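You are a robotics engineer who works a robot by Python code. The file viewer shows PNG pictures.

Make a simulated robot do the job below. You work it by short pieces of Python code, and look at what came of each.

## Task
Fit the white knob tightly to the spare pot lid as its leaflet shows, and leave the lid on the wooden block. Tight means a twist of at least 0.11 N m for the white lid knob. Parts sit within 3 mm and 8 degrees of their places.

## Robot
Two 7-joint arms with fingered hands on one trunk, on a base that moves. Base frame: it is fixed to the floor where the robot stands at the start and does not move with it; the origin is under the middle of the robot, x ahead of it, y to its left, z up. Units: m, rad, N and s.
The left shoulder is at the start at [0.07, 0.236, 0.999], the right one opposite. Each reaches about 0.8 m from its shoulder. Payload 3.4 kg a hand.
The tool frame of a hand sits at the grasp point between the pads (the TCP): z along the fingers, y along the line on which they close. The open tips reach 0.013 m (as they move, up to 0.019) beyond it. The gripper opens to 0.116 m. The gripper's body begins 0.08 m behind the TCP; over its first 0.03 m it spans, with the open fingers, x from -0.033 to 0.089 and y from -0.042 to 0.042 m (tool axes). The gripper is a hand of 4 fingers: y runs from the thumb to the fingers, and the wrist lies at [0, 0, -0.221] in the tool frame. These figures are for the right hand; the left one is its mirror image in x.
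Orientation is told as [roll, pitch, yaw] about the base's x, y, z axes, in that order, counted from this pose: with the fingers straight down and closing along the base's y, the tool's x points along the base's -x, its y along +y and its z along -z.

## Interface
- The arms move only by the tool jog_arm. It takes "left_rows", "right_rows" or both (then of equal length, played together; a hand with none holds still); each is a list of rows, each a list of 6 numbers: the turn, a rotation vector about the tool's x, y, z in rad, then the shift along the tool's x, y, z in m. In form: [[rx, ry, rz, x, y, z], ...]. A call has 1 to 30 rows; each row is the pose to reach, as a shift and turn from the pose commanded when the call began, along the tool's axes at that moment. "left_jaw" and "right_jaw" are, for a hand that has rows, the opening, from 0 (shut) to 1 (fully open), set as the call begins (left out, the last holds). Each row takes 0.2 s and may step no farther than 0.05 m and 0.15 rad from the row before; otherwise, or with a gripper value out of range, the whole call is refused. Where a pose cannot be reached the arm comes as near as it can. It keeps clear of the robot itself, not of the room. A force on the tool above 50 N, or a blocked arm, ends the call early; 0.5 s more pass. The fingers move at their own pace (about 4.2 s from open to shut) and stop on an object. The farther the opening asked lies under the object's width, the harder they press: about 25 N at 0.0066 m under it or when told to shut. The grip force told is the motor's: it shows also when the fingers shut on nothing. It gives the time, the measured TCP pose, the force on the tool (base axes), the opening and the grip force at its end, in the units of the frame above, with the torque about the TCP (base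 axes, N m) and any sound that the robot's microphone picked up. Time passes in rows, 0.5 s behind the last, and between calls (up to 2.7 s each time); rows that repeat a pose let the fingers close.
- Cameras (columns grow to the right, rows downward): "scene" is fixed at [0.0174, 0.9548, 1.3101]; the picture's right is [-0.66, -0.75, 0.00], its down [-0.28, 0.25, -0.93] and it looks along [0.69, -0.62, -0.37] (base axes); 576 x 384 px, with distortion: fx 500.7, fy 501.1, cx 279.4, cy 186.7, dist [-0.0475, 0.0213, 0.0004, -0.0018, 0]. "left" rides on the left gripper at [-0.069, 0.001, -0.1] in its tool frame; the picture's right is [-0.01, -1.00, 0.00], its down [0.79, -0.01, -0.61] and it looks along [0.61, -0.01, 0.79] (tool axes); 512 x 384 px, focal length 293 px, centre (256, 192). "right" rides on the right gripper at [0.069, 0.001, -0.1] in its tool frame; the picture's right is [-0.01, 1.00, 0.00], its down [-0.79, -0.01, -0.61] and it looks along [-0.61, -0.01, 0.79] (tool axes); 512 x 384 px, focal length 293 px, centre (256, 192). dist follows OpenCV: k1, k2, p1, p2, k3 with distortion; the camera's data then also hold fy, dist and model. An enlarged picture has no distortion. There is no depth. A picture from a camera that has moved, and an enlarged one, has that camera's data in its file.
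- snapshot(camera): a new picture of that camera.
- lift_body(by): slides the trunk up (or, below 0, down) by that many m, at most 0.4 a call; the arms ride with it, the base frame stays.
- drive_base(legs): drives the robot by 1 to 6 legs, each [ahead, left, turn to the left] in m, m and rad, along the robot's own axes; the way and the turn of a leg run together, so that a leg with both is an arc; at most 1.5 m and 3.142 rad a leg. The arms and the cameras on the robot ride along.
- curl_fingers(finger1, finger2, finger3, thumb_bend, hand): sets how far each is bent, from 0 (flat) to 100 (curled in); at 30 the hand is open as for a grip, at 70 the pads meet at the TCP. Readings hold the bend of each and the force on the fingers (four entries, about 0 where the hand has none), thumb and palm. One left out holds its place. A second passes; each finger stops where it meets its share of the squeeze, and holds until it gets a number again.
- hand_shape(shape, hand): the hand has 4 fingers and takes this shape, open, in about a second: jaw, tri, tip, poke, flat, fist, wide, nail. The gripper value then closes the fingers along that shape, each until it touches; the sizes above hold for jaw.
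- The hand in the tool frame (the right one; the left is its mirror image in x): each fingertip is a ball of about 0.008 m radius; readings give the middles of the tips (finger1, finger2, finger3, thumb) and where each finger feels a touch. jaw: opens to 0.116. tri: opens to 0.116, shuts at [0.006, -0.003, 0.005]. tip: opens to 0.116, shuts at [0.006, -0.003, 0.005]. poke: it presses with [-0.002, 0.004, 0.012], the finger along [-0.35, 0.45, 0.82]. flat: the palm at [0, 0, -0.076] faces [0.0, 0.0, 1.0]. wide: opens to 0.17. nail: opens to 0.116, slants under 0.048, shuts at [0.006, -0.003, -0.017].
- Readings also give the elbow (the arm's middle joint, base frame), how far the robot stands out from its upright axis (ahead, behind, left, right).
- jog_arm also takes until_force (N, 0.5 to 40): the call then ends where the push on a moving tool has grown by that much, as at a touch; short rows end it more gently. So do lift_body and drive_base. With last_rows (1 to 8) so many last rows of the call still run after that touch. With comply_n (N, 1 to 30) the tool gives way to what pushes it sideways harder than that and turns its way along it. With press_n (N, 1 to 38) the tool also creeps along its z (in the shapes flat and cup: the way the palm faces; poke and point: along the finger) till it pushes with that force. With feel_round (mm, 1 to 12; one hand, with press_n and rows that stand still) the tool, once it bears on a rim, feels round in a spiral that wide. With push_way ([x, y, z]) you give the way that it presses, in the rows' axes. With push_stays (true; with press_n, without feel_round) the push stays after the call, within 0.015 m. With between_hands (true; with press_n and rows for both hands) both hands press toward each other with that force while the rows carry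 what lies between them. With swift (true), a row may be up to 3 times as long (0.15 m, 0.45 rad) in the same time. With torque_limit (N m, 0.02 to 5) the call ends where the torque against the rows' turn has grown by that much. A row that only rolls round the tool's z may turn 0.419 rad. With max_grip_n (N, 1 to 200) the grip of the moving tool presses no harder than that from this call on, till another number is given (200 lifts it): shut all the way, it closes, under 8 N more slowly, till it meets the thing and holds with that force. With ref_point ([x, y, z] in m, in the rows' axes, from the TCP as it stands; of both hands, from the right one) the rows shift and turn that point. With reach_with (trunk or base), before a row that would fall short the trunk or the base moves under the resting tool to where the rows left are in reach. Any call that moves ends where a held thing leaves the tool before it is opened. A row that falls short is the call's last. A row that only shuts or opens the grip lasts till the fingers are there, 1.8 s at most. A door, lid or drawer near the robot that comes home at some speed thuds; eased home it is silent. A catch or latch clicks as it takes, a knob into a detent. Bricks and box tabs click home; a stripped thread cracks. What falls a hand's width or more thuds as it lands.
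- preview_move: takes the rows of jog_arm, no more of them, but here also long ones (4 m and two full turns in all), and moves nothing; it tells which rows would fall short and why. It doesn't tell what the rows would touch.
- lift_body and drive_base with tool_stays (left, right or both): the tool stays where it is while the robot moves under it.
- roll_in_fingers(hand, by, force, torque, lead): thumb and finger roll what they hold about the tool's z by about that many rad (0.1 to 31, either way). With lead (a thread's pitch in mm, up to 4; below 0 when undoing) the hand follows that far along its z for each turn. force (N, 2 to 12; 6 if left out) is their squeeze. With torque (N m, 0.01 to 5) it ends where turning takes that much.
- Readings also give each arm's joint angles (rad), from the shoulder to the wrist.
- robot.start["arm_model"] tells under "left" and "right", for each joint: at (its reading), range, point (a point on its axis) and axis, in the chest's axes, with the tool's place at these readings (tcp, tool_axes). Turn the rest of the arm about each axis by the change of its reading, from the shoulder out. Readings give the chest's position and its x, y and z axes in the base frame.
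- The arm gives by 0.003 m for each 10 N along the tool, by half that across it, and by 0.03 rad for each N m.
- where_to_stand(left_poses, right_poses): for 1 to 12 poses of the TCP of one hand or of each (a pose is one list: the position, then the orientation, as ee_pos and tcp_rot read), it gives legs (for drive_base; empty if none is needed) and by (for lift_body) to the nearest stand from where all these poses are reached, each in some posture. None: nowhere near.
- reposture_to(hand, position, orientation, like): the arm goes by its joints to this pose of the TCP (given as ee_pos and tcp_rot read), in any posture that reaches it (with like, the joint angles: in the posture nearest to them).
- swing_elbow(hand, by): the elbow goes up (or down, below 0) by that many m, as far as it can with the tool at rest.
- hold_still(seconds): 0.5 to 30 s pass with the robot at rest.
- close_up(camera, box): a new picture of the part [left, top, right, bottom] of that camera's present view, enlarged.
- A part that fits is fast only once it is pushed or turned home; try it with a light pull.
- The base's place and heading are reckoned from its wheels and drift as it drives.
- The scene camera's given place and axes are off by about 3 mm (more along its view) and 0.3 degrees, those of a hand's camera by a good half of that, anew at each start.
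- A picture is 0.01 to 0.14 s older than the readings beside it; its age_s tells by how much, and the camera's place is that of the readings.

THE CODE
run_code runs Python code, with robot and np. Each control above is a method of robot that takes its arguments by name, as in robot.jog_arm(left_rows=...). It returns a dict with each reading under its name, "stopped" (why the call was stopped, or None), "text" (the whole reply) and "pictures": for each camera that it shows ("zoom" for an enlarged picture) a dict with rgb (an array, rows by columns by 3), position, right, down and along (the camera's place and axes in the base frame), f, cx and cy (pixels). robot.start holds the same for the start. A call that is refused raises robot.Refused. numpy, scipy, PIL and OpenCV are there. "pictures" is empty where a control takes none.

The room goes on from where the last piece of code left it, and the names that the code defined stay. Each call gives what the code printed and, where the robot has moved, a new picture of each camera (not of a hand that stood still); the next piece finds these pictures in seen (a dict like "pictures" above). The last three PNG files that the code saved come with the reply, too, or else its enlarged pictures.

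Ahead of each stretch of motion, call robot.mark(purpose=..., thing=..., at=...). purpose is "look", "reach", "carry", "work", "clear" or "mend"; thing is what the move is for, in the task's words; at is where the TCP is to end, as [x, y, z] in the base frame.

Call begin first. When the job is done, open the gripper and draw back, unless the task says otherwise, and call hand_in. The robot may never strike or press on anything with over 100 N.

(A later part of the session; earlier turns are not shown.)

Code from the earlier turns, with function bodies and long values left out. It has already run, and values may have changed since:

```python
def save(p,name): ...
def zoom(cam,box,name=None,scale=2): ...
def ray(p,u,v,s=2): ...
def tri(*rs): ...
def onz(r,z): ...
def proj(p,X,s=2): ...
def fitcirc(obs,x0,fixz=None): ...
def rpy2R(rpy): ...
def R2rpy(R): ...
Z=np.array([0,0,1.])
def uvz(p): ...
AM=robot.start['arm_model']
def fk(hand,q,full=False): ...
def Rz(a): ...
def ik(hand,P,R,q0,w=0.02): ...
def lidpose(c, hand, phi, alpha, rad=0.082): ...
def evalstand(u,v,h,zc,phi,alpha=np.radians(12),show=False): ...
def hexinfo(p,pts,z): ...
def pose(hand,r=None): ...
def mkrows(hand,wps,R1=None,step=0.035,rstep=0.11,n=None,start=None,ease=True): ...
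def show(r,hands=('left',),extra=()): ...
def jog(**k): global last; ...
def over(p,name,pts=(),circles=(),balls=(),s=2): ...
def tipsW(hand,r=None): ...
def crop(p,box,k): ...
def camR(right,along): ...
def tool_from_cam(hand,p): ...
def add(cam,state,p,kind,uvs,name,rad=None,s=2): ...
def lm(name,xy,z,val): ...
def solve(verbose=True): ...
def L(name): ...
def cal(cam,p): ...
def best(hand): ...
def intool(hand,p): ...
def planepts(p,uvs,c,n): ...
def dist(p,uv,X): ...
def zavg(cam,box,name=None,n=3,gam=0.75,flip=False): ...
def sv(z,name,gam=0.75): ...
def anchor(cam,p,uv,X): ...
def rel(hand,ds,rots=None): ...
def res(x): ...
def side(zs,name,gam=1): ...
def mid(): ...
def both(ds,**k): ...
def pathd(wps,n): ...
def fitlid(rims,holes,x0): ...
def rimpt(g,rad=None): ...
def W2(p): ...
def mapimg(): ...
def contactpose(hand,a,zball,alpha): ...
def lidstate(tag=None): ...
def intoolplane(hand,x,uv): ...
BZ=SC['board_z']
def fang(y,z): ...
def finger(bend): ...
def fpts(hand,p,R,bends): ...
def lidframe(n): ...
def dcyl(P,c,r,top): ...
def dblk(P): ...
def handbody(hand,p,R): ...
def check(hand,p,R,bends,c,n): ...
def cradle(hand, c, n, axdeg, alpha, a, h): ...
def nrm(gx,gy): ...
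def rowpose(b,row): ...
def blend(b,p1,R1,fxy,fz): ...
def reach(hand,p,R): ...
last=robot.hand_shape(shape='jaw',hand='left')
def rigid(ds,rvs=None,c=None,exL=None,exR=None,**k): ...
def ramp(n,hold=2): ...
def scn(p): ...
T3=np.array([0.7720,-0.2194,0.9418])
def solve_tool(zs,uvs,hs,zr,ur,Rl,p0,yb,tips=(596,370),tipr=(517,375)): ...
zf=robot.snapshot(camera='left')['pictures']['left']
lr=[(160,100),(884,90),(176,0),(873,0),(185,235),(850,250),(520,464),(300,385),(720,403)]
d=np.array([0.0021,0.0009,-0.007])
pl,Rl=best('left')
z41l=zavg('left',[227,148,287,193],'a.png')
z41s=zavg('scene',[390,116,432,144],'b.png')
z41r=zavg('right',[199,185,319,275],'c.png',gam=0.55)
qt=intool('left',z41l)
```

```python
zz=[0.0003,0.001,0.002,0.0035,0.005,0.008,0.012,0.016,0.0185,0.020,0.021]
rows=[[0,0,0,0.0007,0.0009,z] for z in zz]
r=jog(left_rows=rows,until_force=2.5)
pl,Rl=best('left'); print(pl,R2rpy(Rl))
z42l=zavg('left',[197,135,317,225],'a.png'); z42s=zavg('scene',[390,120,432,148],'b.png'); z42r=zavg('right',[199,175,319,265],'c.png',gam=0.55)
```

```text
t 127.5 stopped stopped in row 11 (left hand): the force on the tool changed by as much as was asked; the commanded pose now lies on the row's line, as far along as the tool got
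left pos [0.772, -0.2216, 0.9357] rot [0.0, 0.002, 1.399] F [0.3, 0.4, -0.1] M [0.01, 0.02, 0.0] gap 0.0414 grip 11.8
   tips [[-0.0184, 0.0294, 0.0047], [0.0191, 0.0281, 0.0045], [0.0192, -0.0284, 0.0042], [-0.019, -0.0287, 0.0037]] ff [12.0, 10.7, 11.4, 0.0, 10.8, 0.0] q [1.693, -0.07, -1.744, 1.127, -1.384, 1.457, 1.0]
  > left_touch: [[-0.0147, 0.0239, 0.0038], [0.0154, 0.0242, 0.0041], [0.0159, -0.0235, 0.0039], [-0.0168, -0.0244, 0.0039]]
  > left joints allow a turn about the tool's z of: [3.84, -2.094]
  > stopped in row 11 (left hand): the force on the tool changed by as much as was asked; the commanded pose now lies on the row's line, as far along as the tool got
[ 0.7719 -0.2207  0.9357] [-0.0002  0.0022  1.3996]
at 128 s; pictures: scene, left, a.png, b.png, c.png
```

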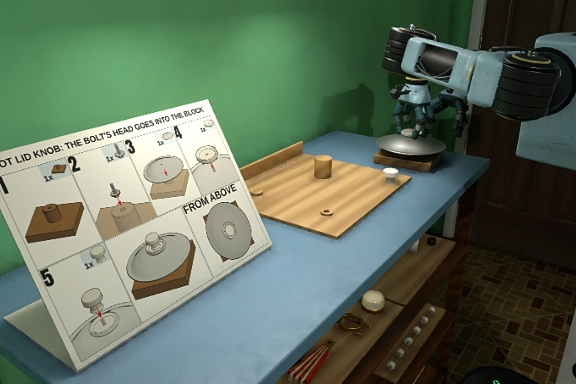

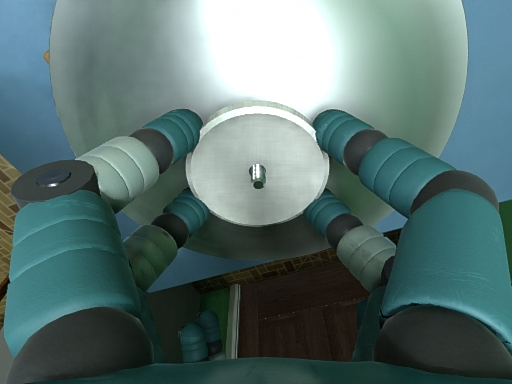

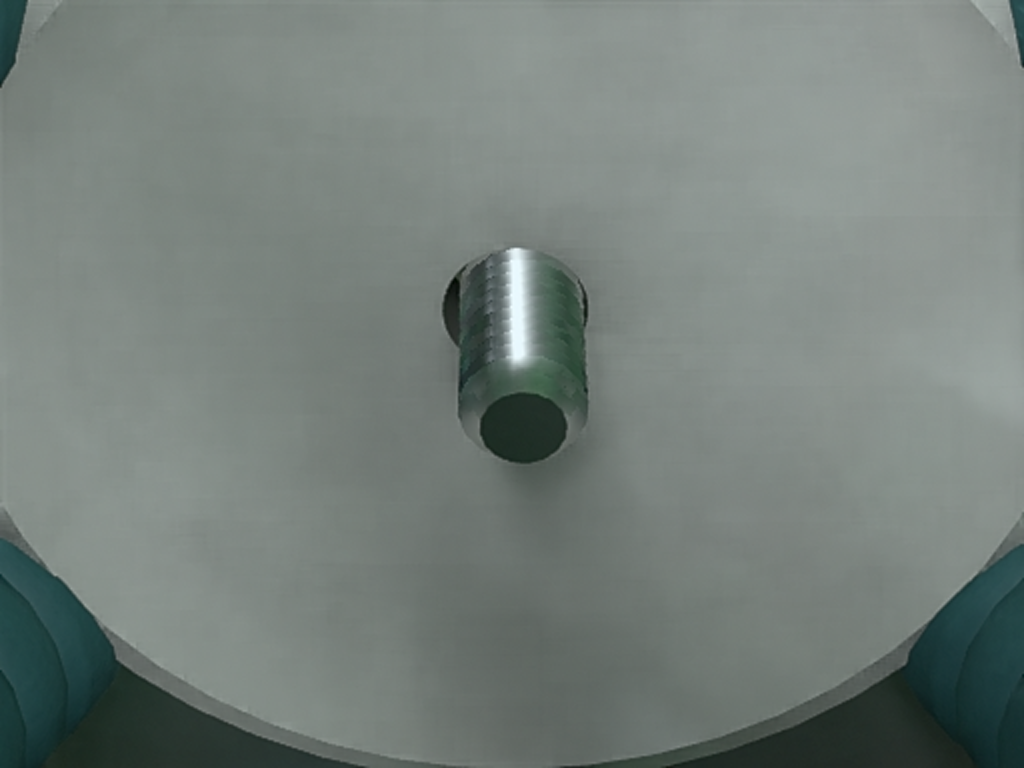

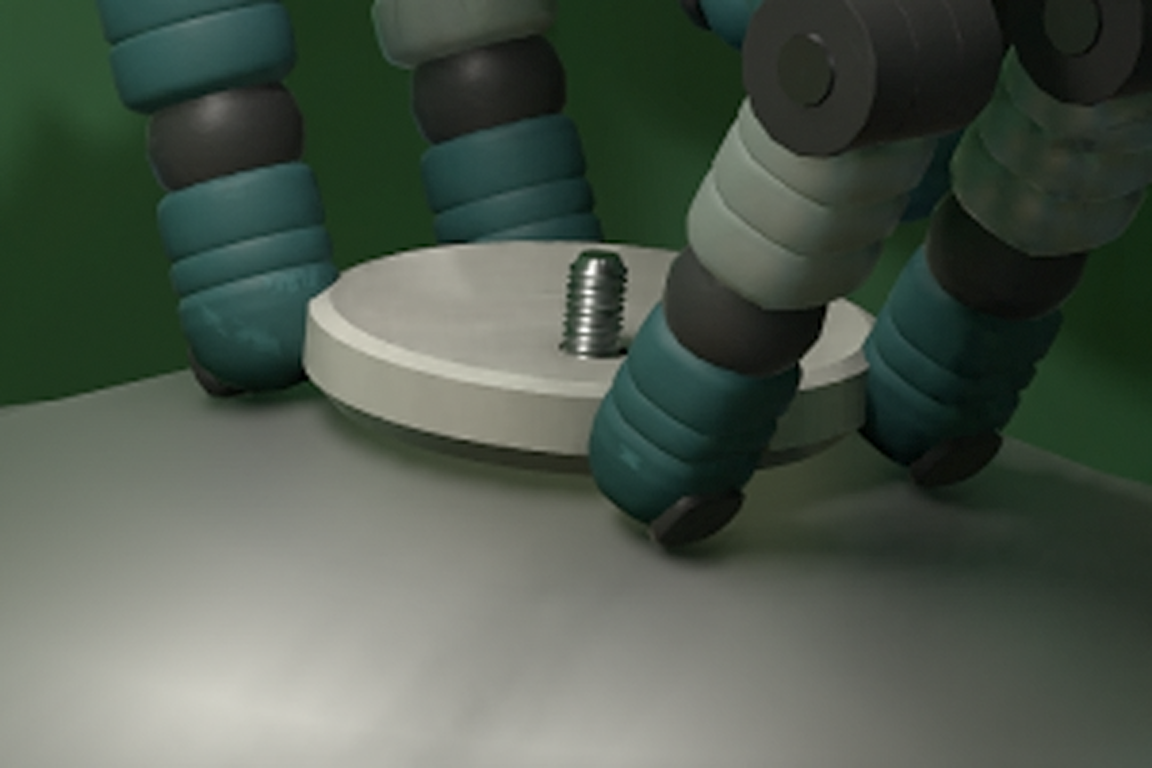

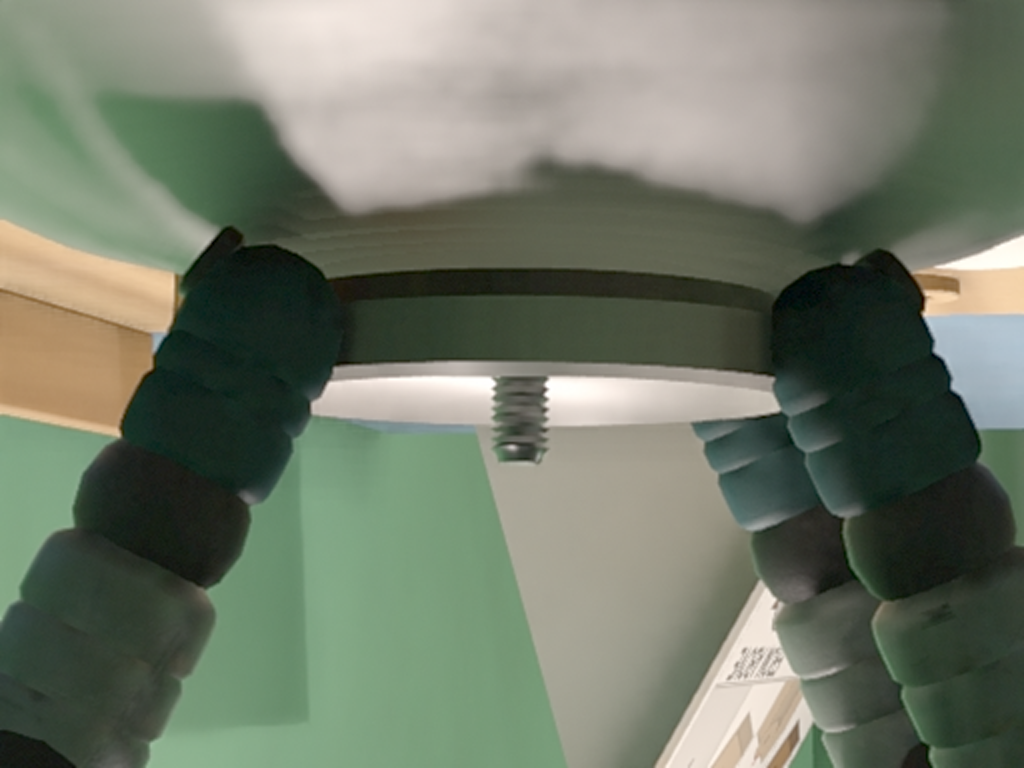

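```python
robot.mark(purpose='clear',thing='white dished disc',at=[0.772,-0.22,0.97])
r=jog(left_rows=[[0,0,0,0,0,z] for z in(0,-0.0005,-0.001,-0.006,-0.018,-0.034)],left_jaw=0.5)
z43s=zavg('scene',[390,120,432,148],'b.png'); z43r=zavg('right',[199,175,319,265],'c.png',gam=0.55); z43l=zavg('left',[176,70,336,190],'a.png')
```

```text
t 129.9 stopped None
left pos [0.7715, -0.2203, 0.9694] rot [-0.001, 0.002, 1.399] F [-0.4, -0.1, -0.6] M [-0.01, -0.03, 0.0] gap 0.0576 grip 0.0
   tips [[-0.0186, 0.0372, 0.005], [0.0195, 0.0378, 0.0051], [0.0187, -0.0373, 0.0047], [-0.0194, -0.037, 0.0038]] ff [0.1, 0.0, 0.0, 0.1, 0.0, 0.1] q [1.745, -0.068, -1.703, 1.121, -1.353, 1.513, 0.995]
  > left joints allow a turn about the tool's z of: [3.84, -2.094]
at 130 s; pictures: scene, left, b.png, c.png, a.png
```

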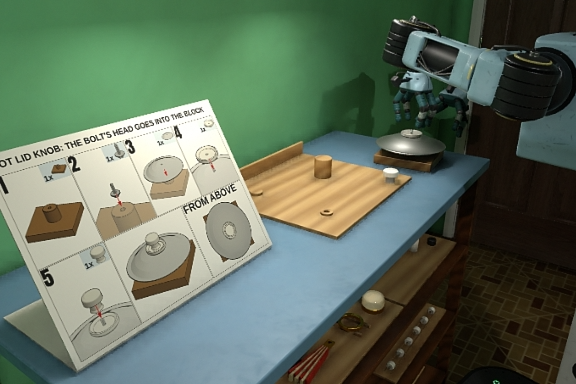

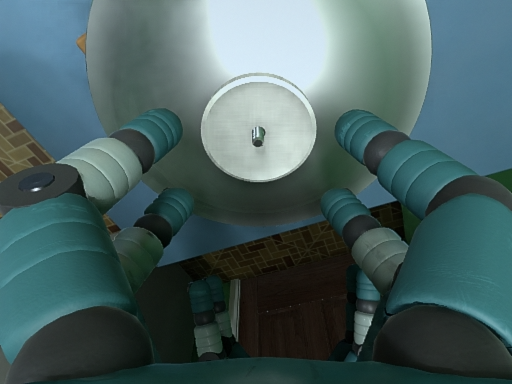

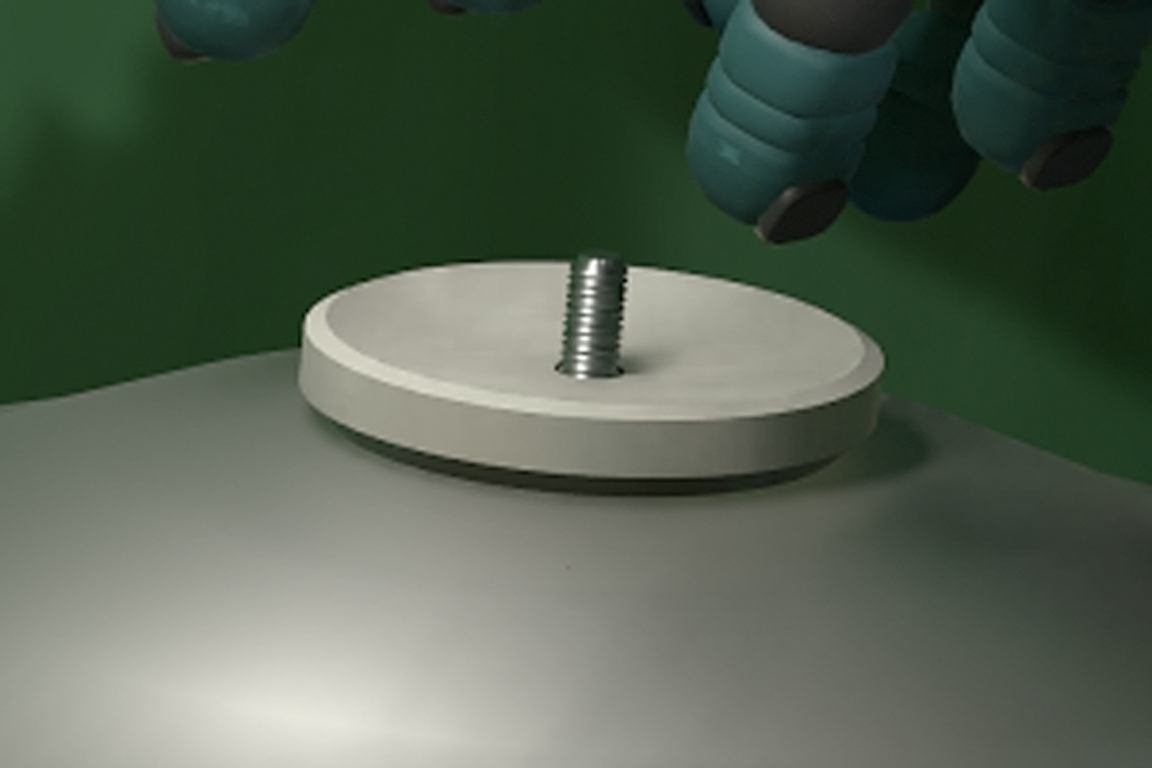

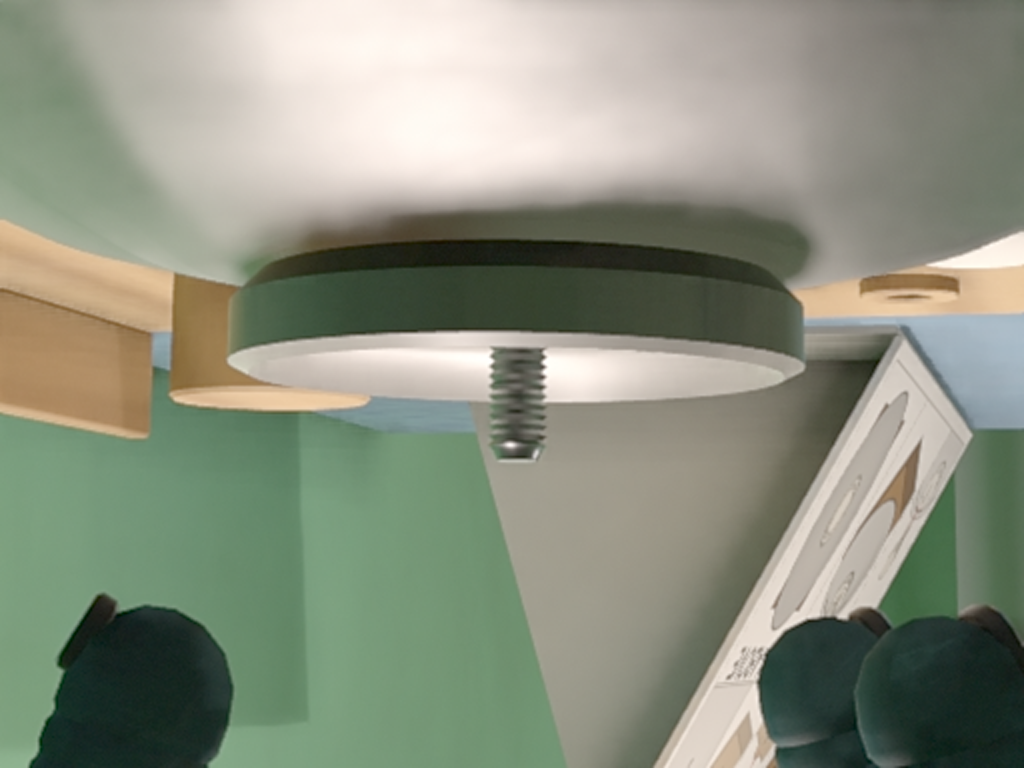

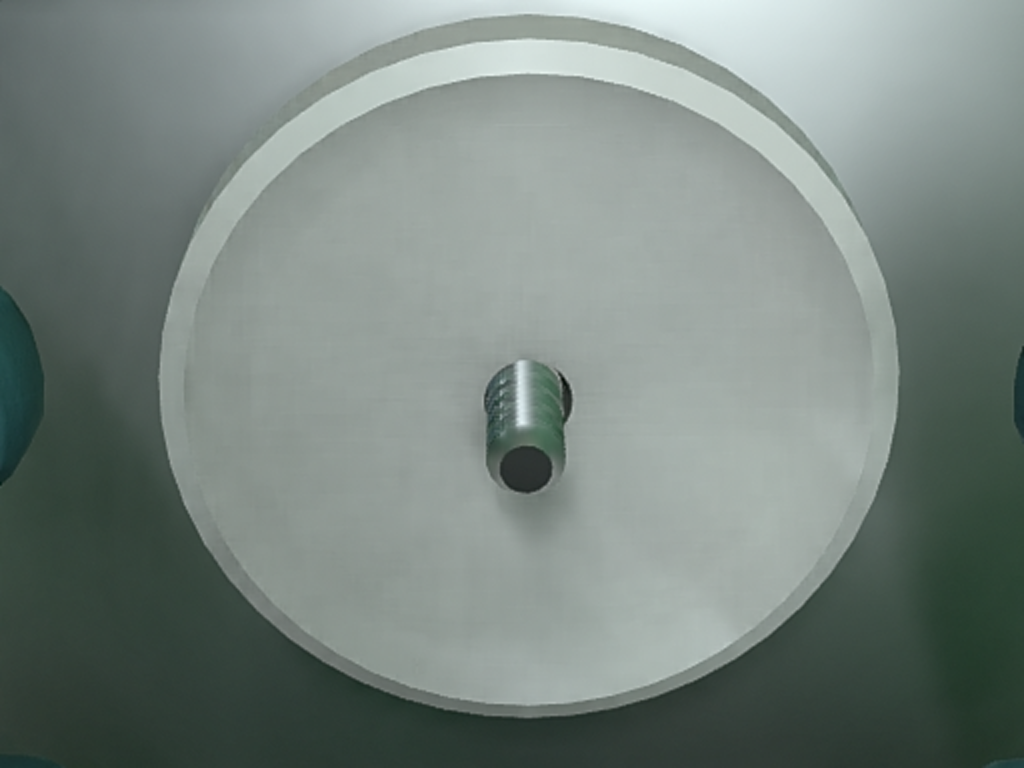

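```python
zk=zavg('scene',[372,163,408,187],'a.png'); zavg('scene',[35,225,215,345],'b.png')
K0=np.array([0.6931,-0.0232,0.891])
pl,Rl=best('left'); print(pl)
RK=rpy2R([0,0,2.35])
rows=mkrows('left',[[0.735,-0.11,0.972],[0.698,-0.035,0.945],[K0[0],K0[1],0.918]],RK,start=(pl,Rl),n=10)
print(robot.preview_move(left_rows=rows)['text']); reach('left',K0,RK); reach('left',T3+Z*0.03,rpy2R([0,0,3.3]))
print(AM['left']['range'])
```

```text
[ 0.7718 -0.2213  0.9688]
every row is in reach
left fingertips at the last pose, as now bent (base frame): [[0.654, -0.034, 0.914], [0.68, -0.061, 0.914], [0.733, -0.009, 0.914], [0.706, 0.018, 0.915]]
   ik [ 1.76  0.69 -1.93  2.   -1.53  1.3   2.05] 0.0 0.52
   ik [ 2.   -0.16 -2.09  1.1  -0.91  1.3   2.77] 0.0 0.23
[[-1.15192, 2.96706], [-0.40143, 2.56563], [-2.56563, 2.56563], [0.03491, 2.51327], [-2.86234, 2.86234], [-2.00713, 2.00713], [-3.00197, 3.00197]]
at 130 s; pictures: scene, a.png, b.png
```

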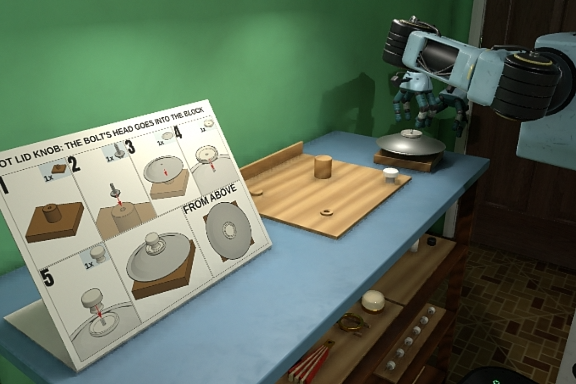

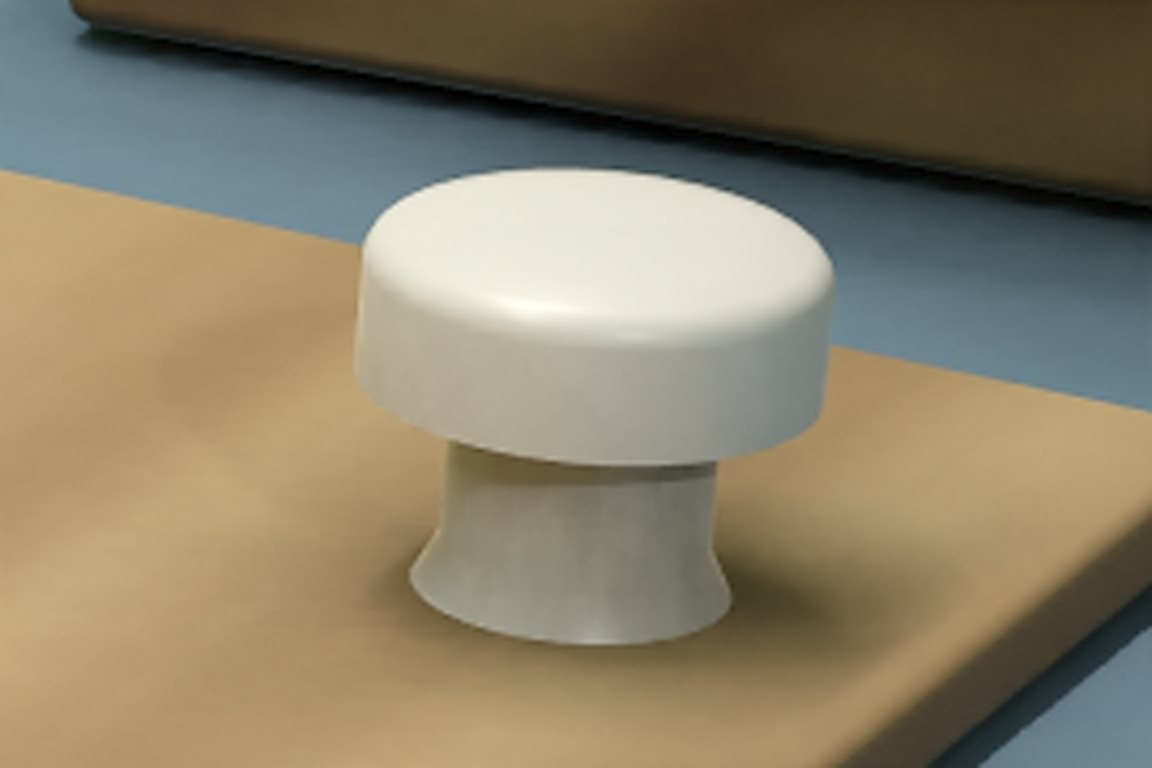

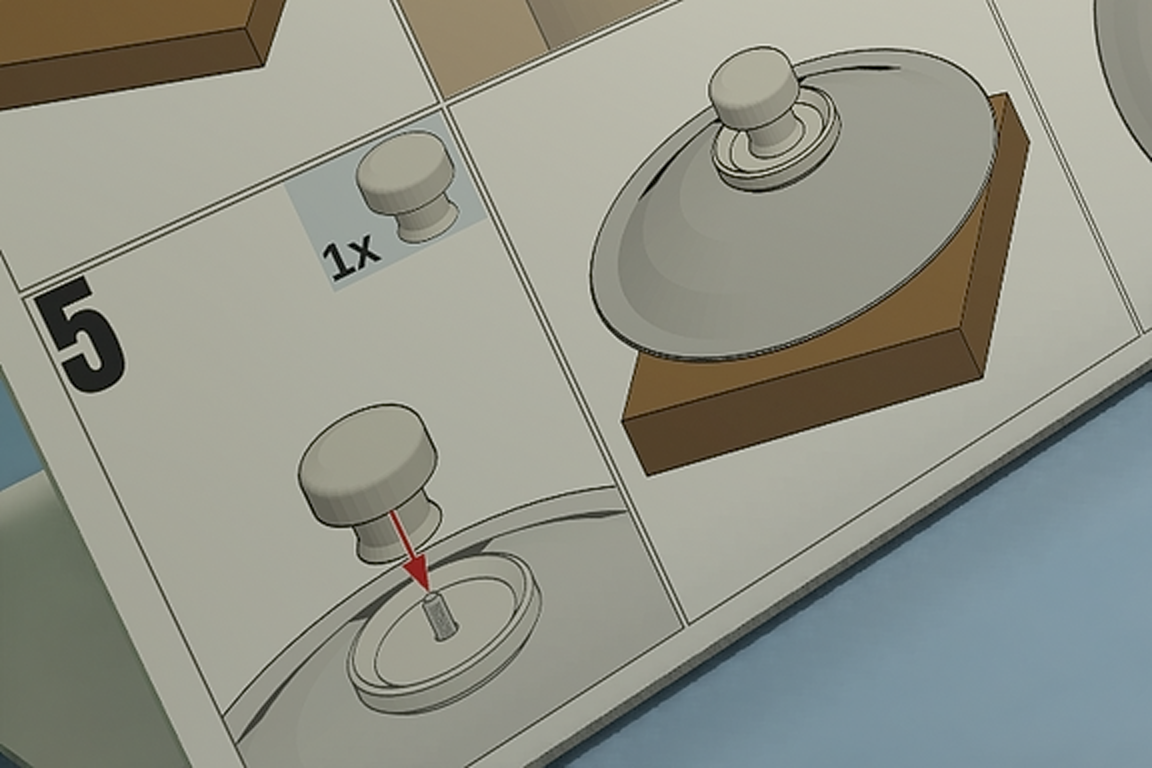

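```python
robot.mark(purpose='reach',thing='white lid knob',at=[0.6931,-0.0232,0.887])
r=jog(left_rows=rows,left_jaw=0.36)
pl,Rl=best('left'); print(pl,R2rpy(Rl))
z44l=zavg('left',[176,80,336,200],'a.png'); z44s=zavg('scene',[355,140,427,188])
tips=[pl+Rl@np.array(t) for t in last['left_fingertips']]
over(cal('scene',z44s),'b.png',circles=[([K0[0],K0[1],0.8774],0.0188)],balls=[(t,0.008) for t in tips])
```

```text
t 132.4 stopped None
left pos [0.6931, -0.0218, 0.918] rot [-0.003, -0.002, 2.349] F [-0.3, -0.5, -0.5] M [-0.01, 0.03, 0.01] gap 0.0417 grip 0.1
   tips [[-0.0189, 0.0271, 0.0046], [0.0184, 0.0282, 0.0054], [0.0192, -0.0291, 0.0034], [-0.0187, -0.0287, 0.0052]] ff [0.1, 0.0, 0.0, 0.0, 0.1, 0.1] q [1.812, 0.707, -1.883, 2.023, -1.475, 1.354, 2.049]
  > left joints allow a turn about the tool's z of: [5.061, -0.873]
[ 0.694  -0.0222  0.9186] [-0.0021 -0.0031  2.3483]
at 133 s; pictures: scene, left, a.png, b.png
```

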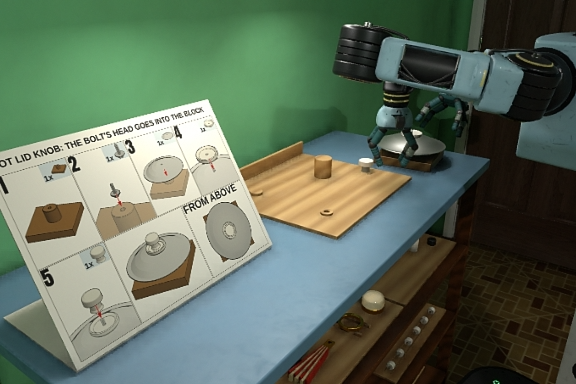

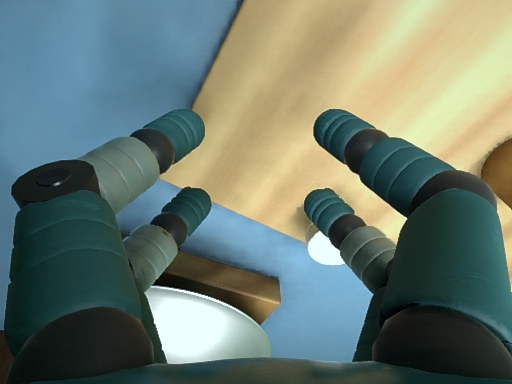

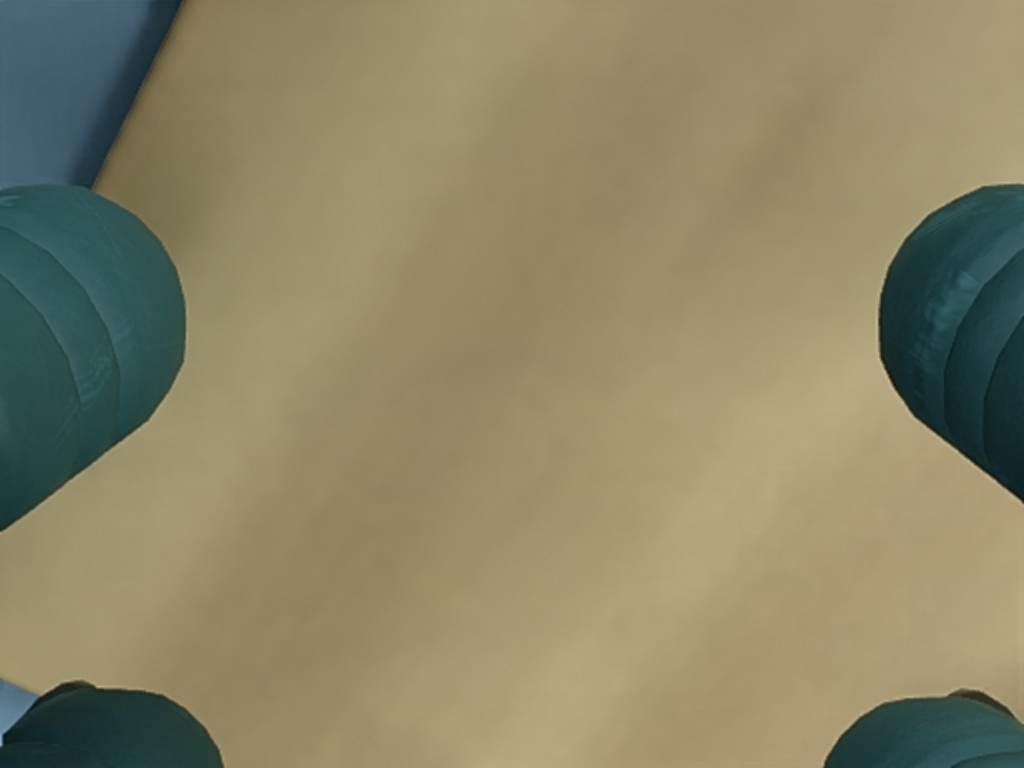

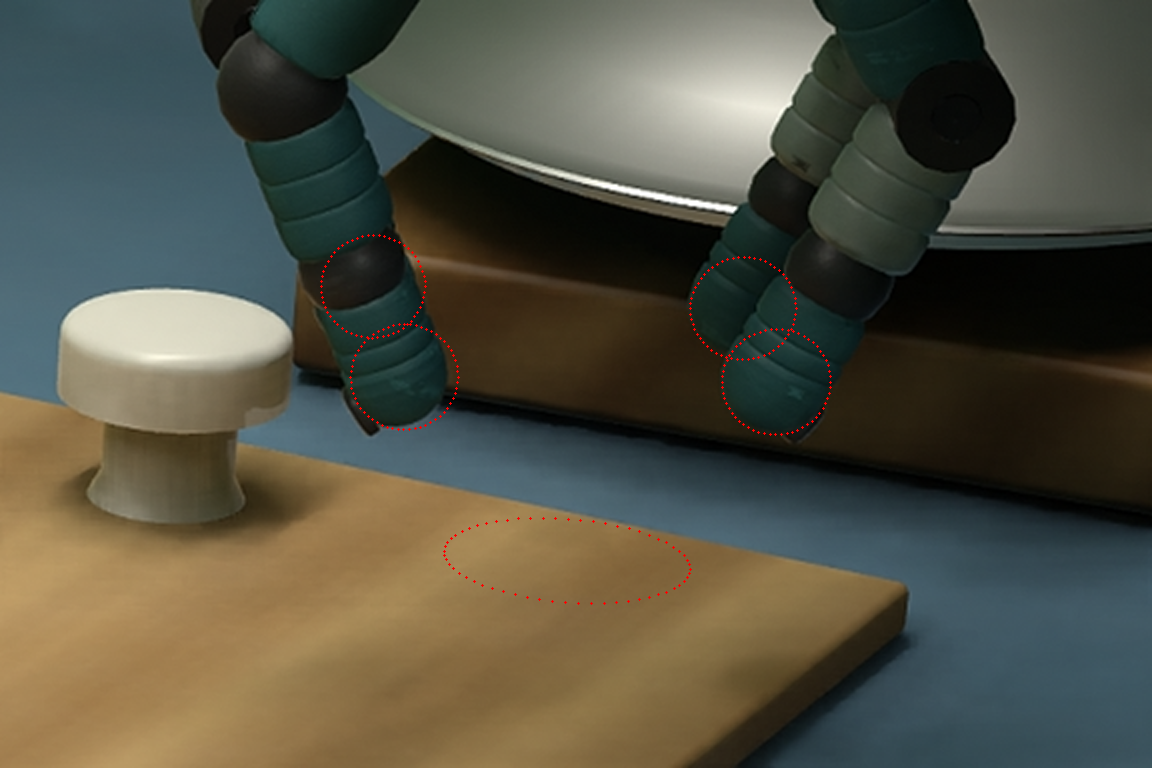

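```python
print(r['text'])
z45s=zavg('scene',[348,152,384,176],'a.png'); z45l=zavg('left',[280,195,380,270],'b.png'); zavg('scene',[220,100,480,273],'c.png')
```

```text
time: 132.4
left_ee_pos: [0.6931, -0.0218, 0.918]
left_tcp_rot: [-0.003, -0.002, 2.349]
left_wrist_force: [-0.3, -0.5, -0.5]
left_moment: [-0.01, 0.03, 0.01]
left_finger_gap: 0.0417
left_grasp_force: 0.1
left_shape: jaw
left_bend: [56.0, 56.0, 56.0, 56.0]
left_finger forces: [0.1, 0.0, 0.0, 0.0, 0.1, 0.1]
left_fingertips: [[-0.0189, 0.0271, 0.0046], [0.0184, 0.0282, 0.0054], [0.0192, -0.0291, 0.0034], [-0.0187, -0.0287, 0.0052]]
left_joint angles: [1.812, 0.707, -1.883, 2.023, -1.475, 1.354, 2.049]
left_elbow: [0.5771, 0.2492, 1.2049]
right_ee_pos: [0.7695, -0.3562, 0.9287]
right_tcp_rot: [-0.021, -0.724, 1.566]
right_wrist_force: [0.4, 0.3, 0.5]
right_moment: [-0.01, -0.02, 0.01]
right_finger_gap: 0.1063
right_grasp_force: 0.1
right_shape: jaw
right_bend: [33.0, 33.0, 33.0, 34.0]
right_finger forces: [0.1, 0.0, 0.0, 0.1, 0.0, 0.0]
right_fingertips: [[0.0188, 0.0619, 0.0041], [-0.0184, 0.0624, 0.0038], [-0.0183, -0.0614, 0.0047], [0.019, -0.0608, 0.0042]]
right_joint angles: [1.302, 1.196, -1.428, 1.684, -1.007, 1.15, 0.325]
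right_elbow: [0.4817, -0.6207, 1.1274]
left joints allow a turn about the tool's z of: [5.061, -0.873]
trunk travel left (down, up): [-0.665, 0.275]
robot x, y, heading: [0.2862, -0.1399, -0.0]
stands out: [0.554, 0.263, 0.46, 0.545]
chest position: [0.2888, -0.141, 1.1575]
chest axes: [[1.0, 0.0055, -0.0025], [-0.0054, 1.0, 0.0007], [0.0025, -0.0007, 1.0]]
at 133 s; pictures: a.png, b.png, c.png
```

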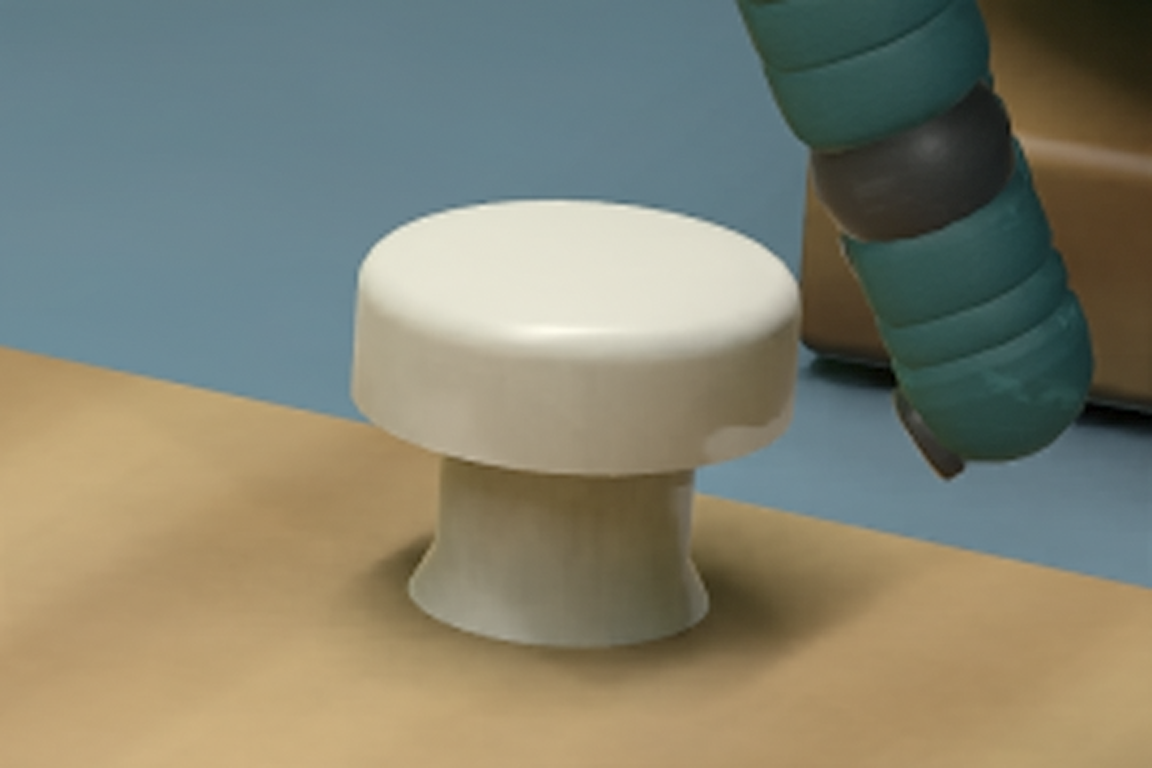

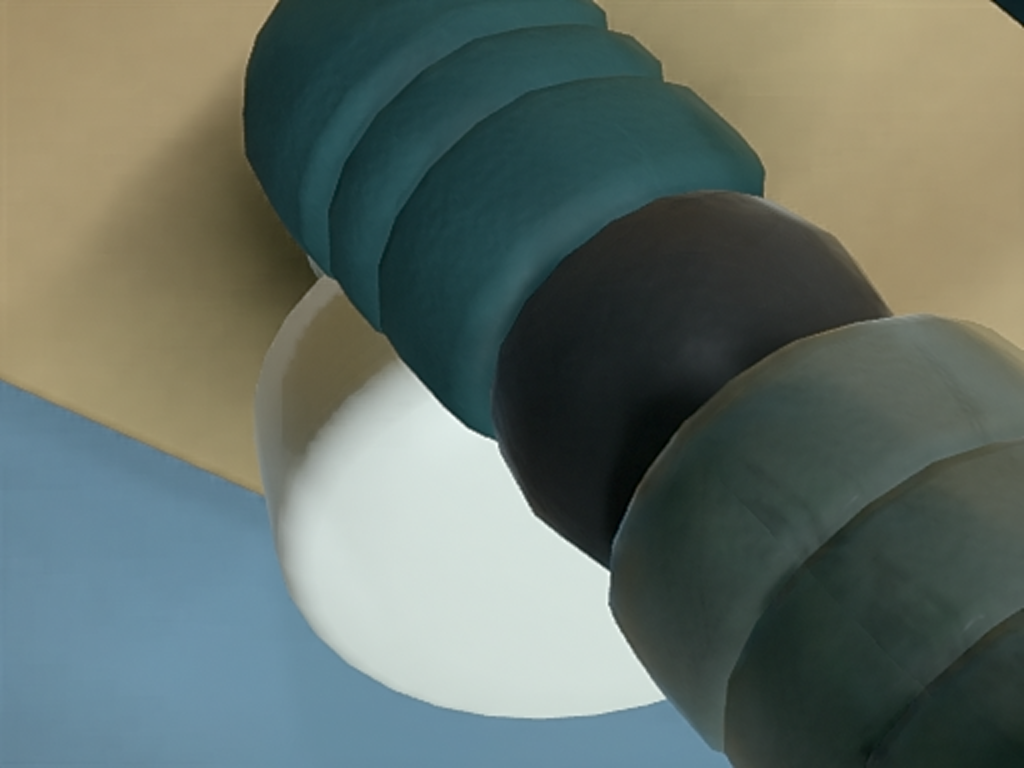

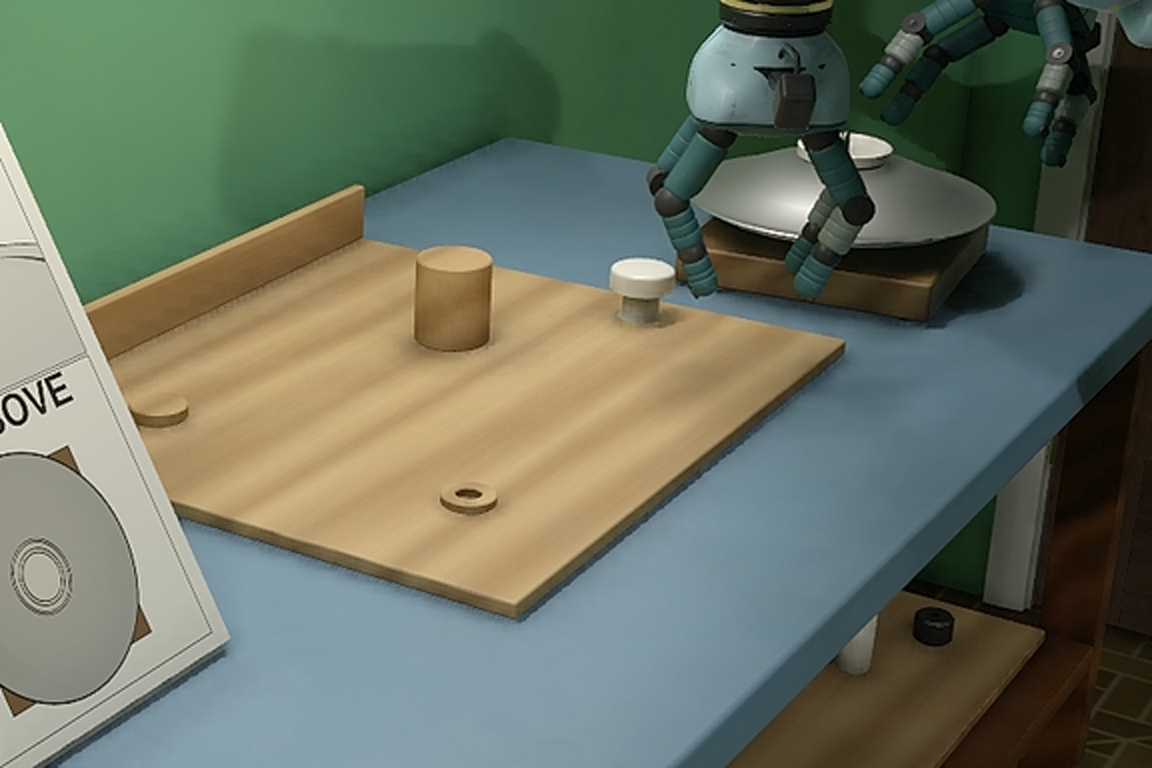

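```python
xo,e=fitcirc([(cal('scene',zk),[(410,575),(732,600),(595,645),(470,624),(690,633)])],[0.69,-0.02,BZ,0.013],BZ); print('old',xo,e)
xn,e=fitcirc([(cal('scene',z45s),[(409,587),(709,605),(578,647),(460,629),(670,636)])],[0.78,-0.04,BZ,0.013],BZ); print('new',xn,e)
K1=K0+np.r_[xn[:2]-xo[:2],0]; print(K1)
over(cal('left',z45l),'a.png',circles=[([K1[0],K1[1],0.8774],0.0188),([K1[0],K1[1],0.888],0.0186)])
```

```text
old [ 0.6933 -0.0231  0.8596  0.013 ] [-0.01  0.04  0.06 -0.01 -0.08  0.  ]
new [ 0.7831 -0.0379  0.8596  0.0129] [-0.02  0.   -0.04  0.04  0.02  0.  ]
[ 0.7829 -0.038   0.891 ]
at 133 s; pictures: a.png
```

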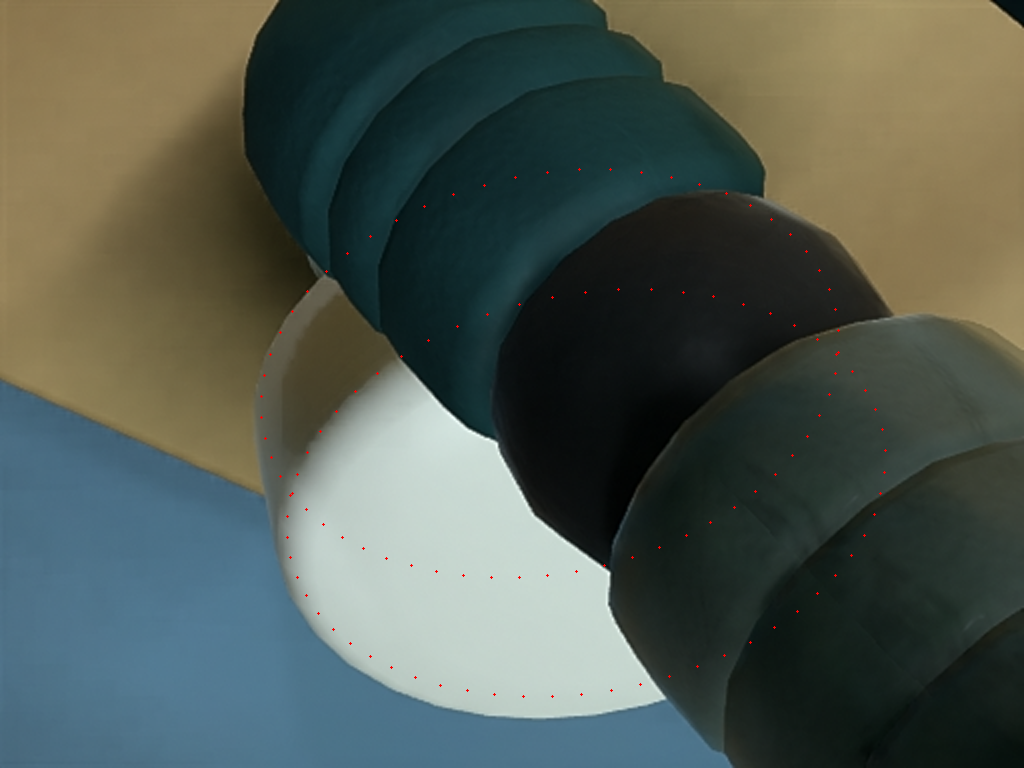

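```python
robot.mark(purpose='reach',thing='white lid knob',at=[0.783,-0.0383,0.887])
RK=rpy2R([0,0,2.6])
rows=mkrows('left',[[0.74,-0.030,0.924],[0.7830,-0.0383,0.917]],RK,start=(pl,Rl),n=6)
r=jog(left_rows=rows)
pl,Rl=best('left'); print(pl,R2rpy(Rl))
z46l=zavg('left',[176,80,336,200],'a.png'); z46s=zavg('scene',[330,130,402,178])
tips=[pl+Rl@np.array(t) for t in last['left_fingertips']]
over(cal('scene',z46s),'b.png',circles=[([K1[0],K1[1],0.8774],0.0188)],balls=[(t,0.008) for t in tips])
```

```text
t 134.3 stopped None
left pos [0.7819, -0.0369, 0.9184] rot [-0.003, 0.003, 2.598] F [0.7, 0.4, -1.0] M [0.0, 0.01, -0.02] gap 0.0417 grip 0.0
   tips [[-0.0189, 0.0271, 0.0046], [0.0184, 0.0282, 0.0054], [0.0192, -0.0291, 0.0034], [-0.0187, -0.0287, 0.0052]] ff [0.1, 0.1, 0.0, 0.0, 0.1, 0.1] q [1.751, 0.515, -1.852, 1.602, -1.422, 1.374, 2.073]
  > left joints allow a turn about the tool's z of: [5.061, -0.873]
[ 0.7822 -0.0379  0.9181] [-0.0025  0.0011  2.5984]
at 134 s; pictures: scene, left, a.png, b.png
```

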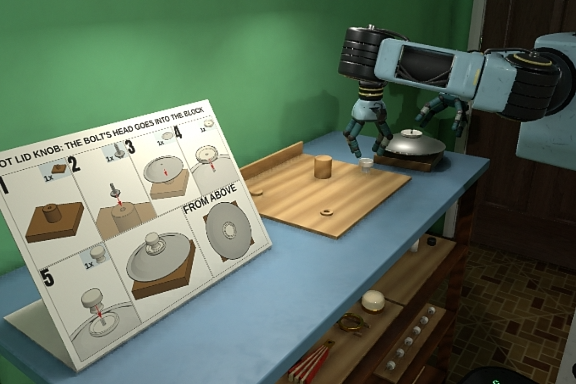

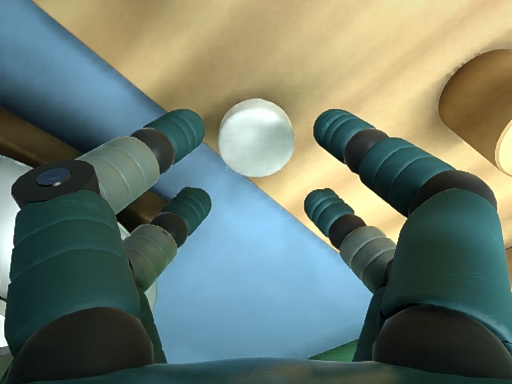

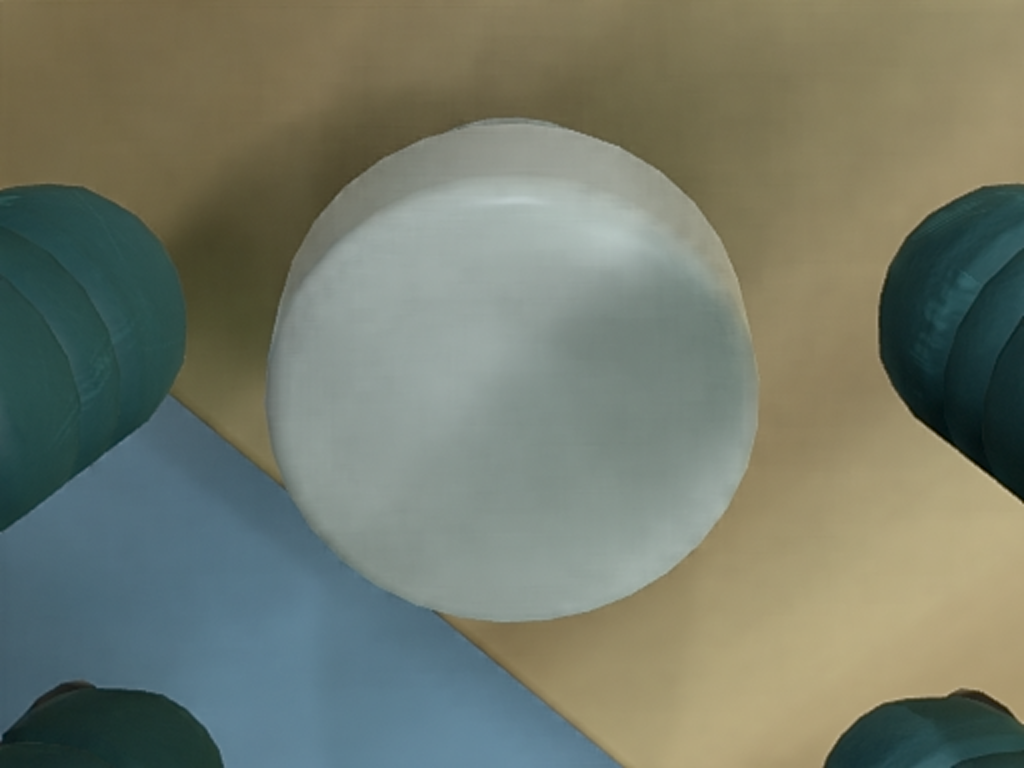

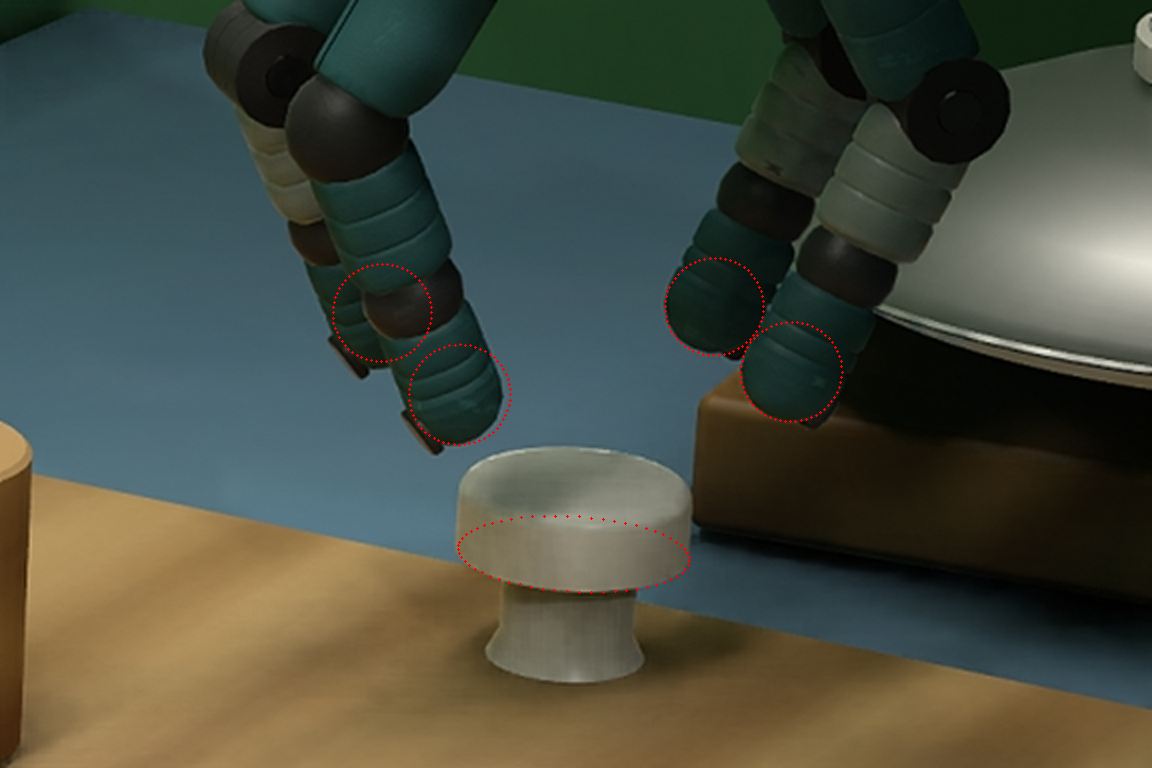

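```python
qt=intool('left',z46l)
low=[(512,123),(400,150),(625,151),(330,201),(694,204),(302,245),(721,245)]
hk=pl[2]+0.0003-0.8774
for h in(hk-0.001,hk,hk+0.001): print(fitcirc([(qt,low)],[0,0,h,0.019],h))
x=fitcirc([(qt,low)],[0,0,hk,0.019],hk)[0]
print(onz(ray(qt,512,118),hk+0.0178))
d=np.array([x[0],x[1],hk-0.0052-0.0045]); print(d)
assert np.hypot(d[0],d[1])<0.003
rows=[[0,0,0,*map(float,d*[min(1,2*t),min(1,2*t),t])] for t in ramp(5,0)]
r=jog(left_rows=rows,left_jaw=0.3)
z47l=zavg('left',[176,100,336,220],'a.png'); z47s=zavg('scene',[330,130,402,178],'b.png')
print(best('left')[0])
```

```text
(array([0.0007, 0.0009, 0.04  , 0.0188]), array([ 0.02, -0.05, -0.03,  0.09,  0.03, -0.05, -0.01,  0.  ]))
(array([0.0012, 0.0009, 0.041 , 0.019 ]), array([ 0.02, -0.05, -0.03,  0.1 ,  0.03, -0.05, -0.01,  0.  ]))
(array([0.0017, 0.0009, 0.042 , 0.0191]), array([ 0.02, -0.05, -0.03,  0.1 ,  0.04, -0.05, -0.01,  0.  ]))
[-0.0118  0.0009  0.0588]
[0.0012 0.0009 0.0313]
t 135.8 stopped None
left pos [0.7812, -0.0377, 0.8855] rot [-0.003, 0.005, 2.598] F [0.4, 0.6, -0.4] M [0.03, -0.07, 0.02] gap 0.0342 grip 0.0
   tips [[-0.0192, 0.0257, 0.0049], [0.0186, 0.0252, 0.0053], [0.0182, -0.0253, 0.0057], [-0.0182, -0.0246, 0.0051]] ff [0.0, 0.0, 0.1, 0.0, 0.0, 0.1] q [1.695, 0.496, -1.88, 1.58, -1.468, 1.318, 2.077]
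  > left joints allow a turn about the tool's z of: [5.061, -0.873]
[ 0.7833 -0.0392  0.8864]
at 136 s; pictures: scene, left, a.png, b.png
```

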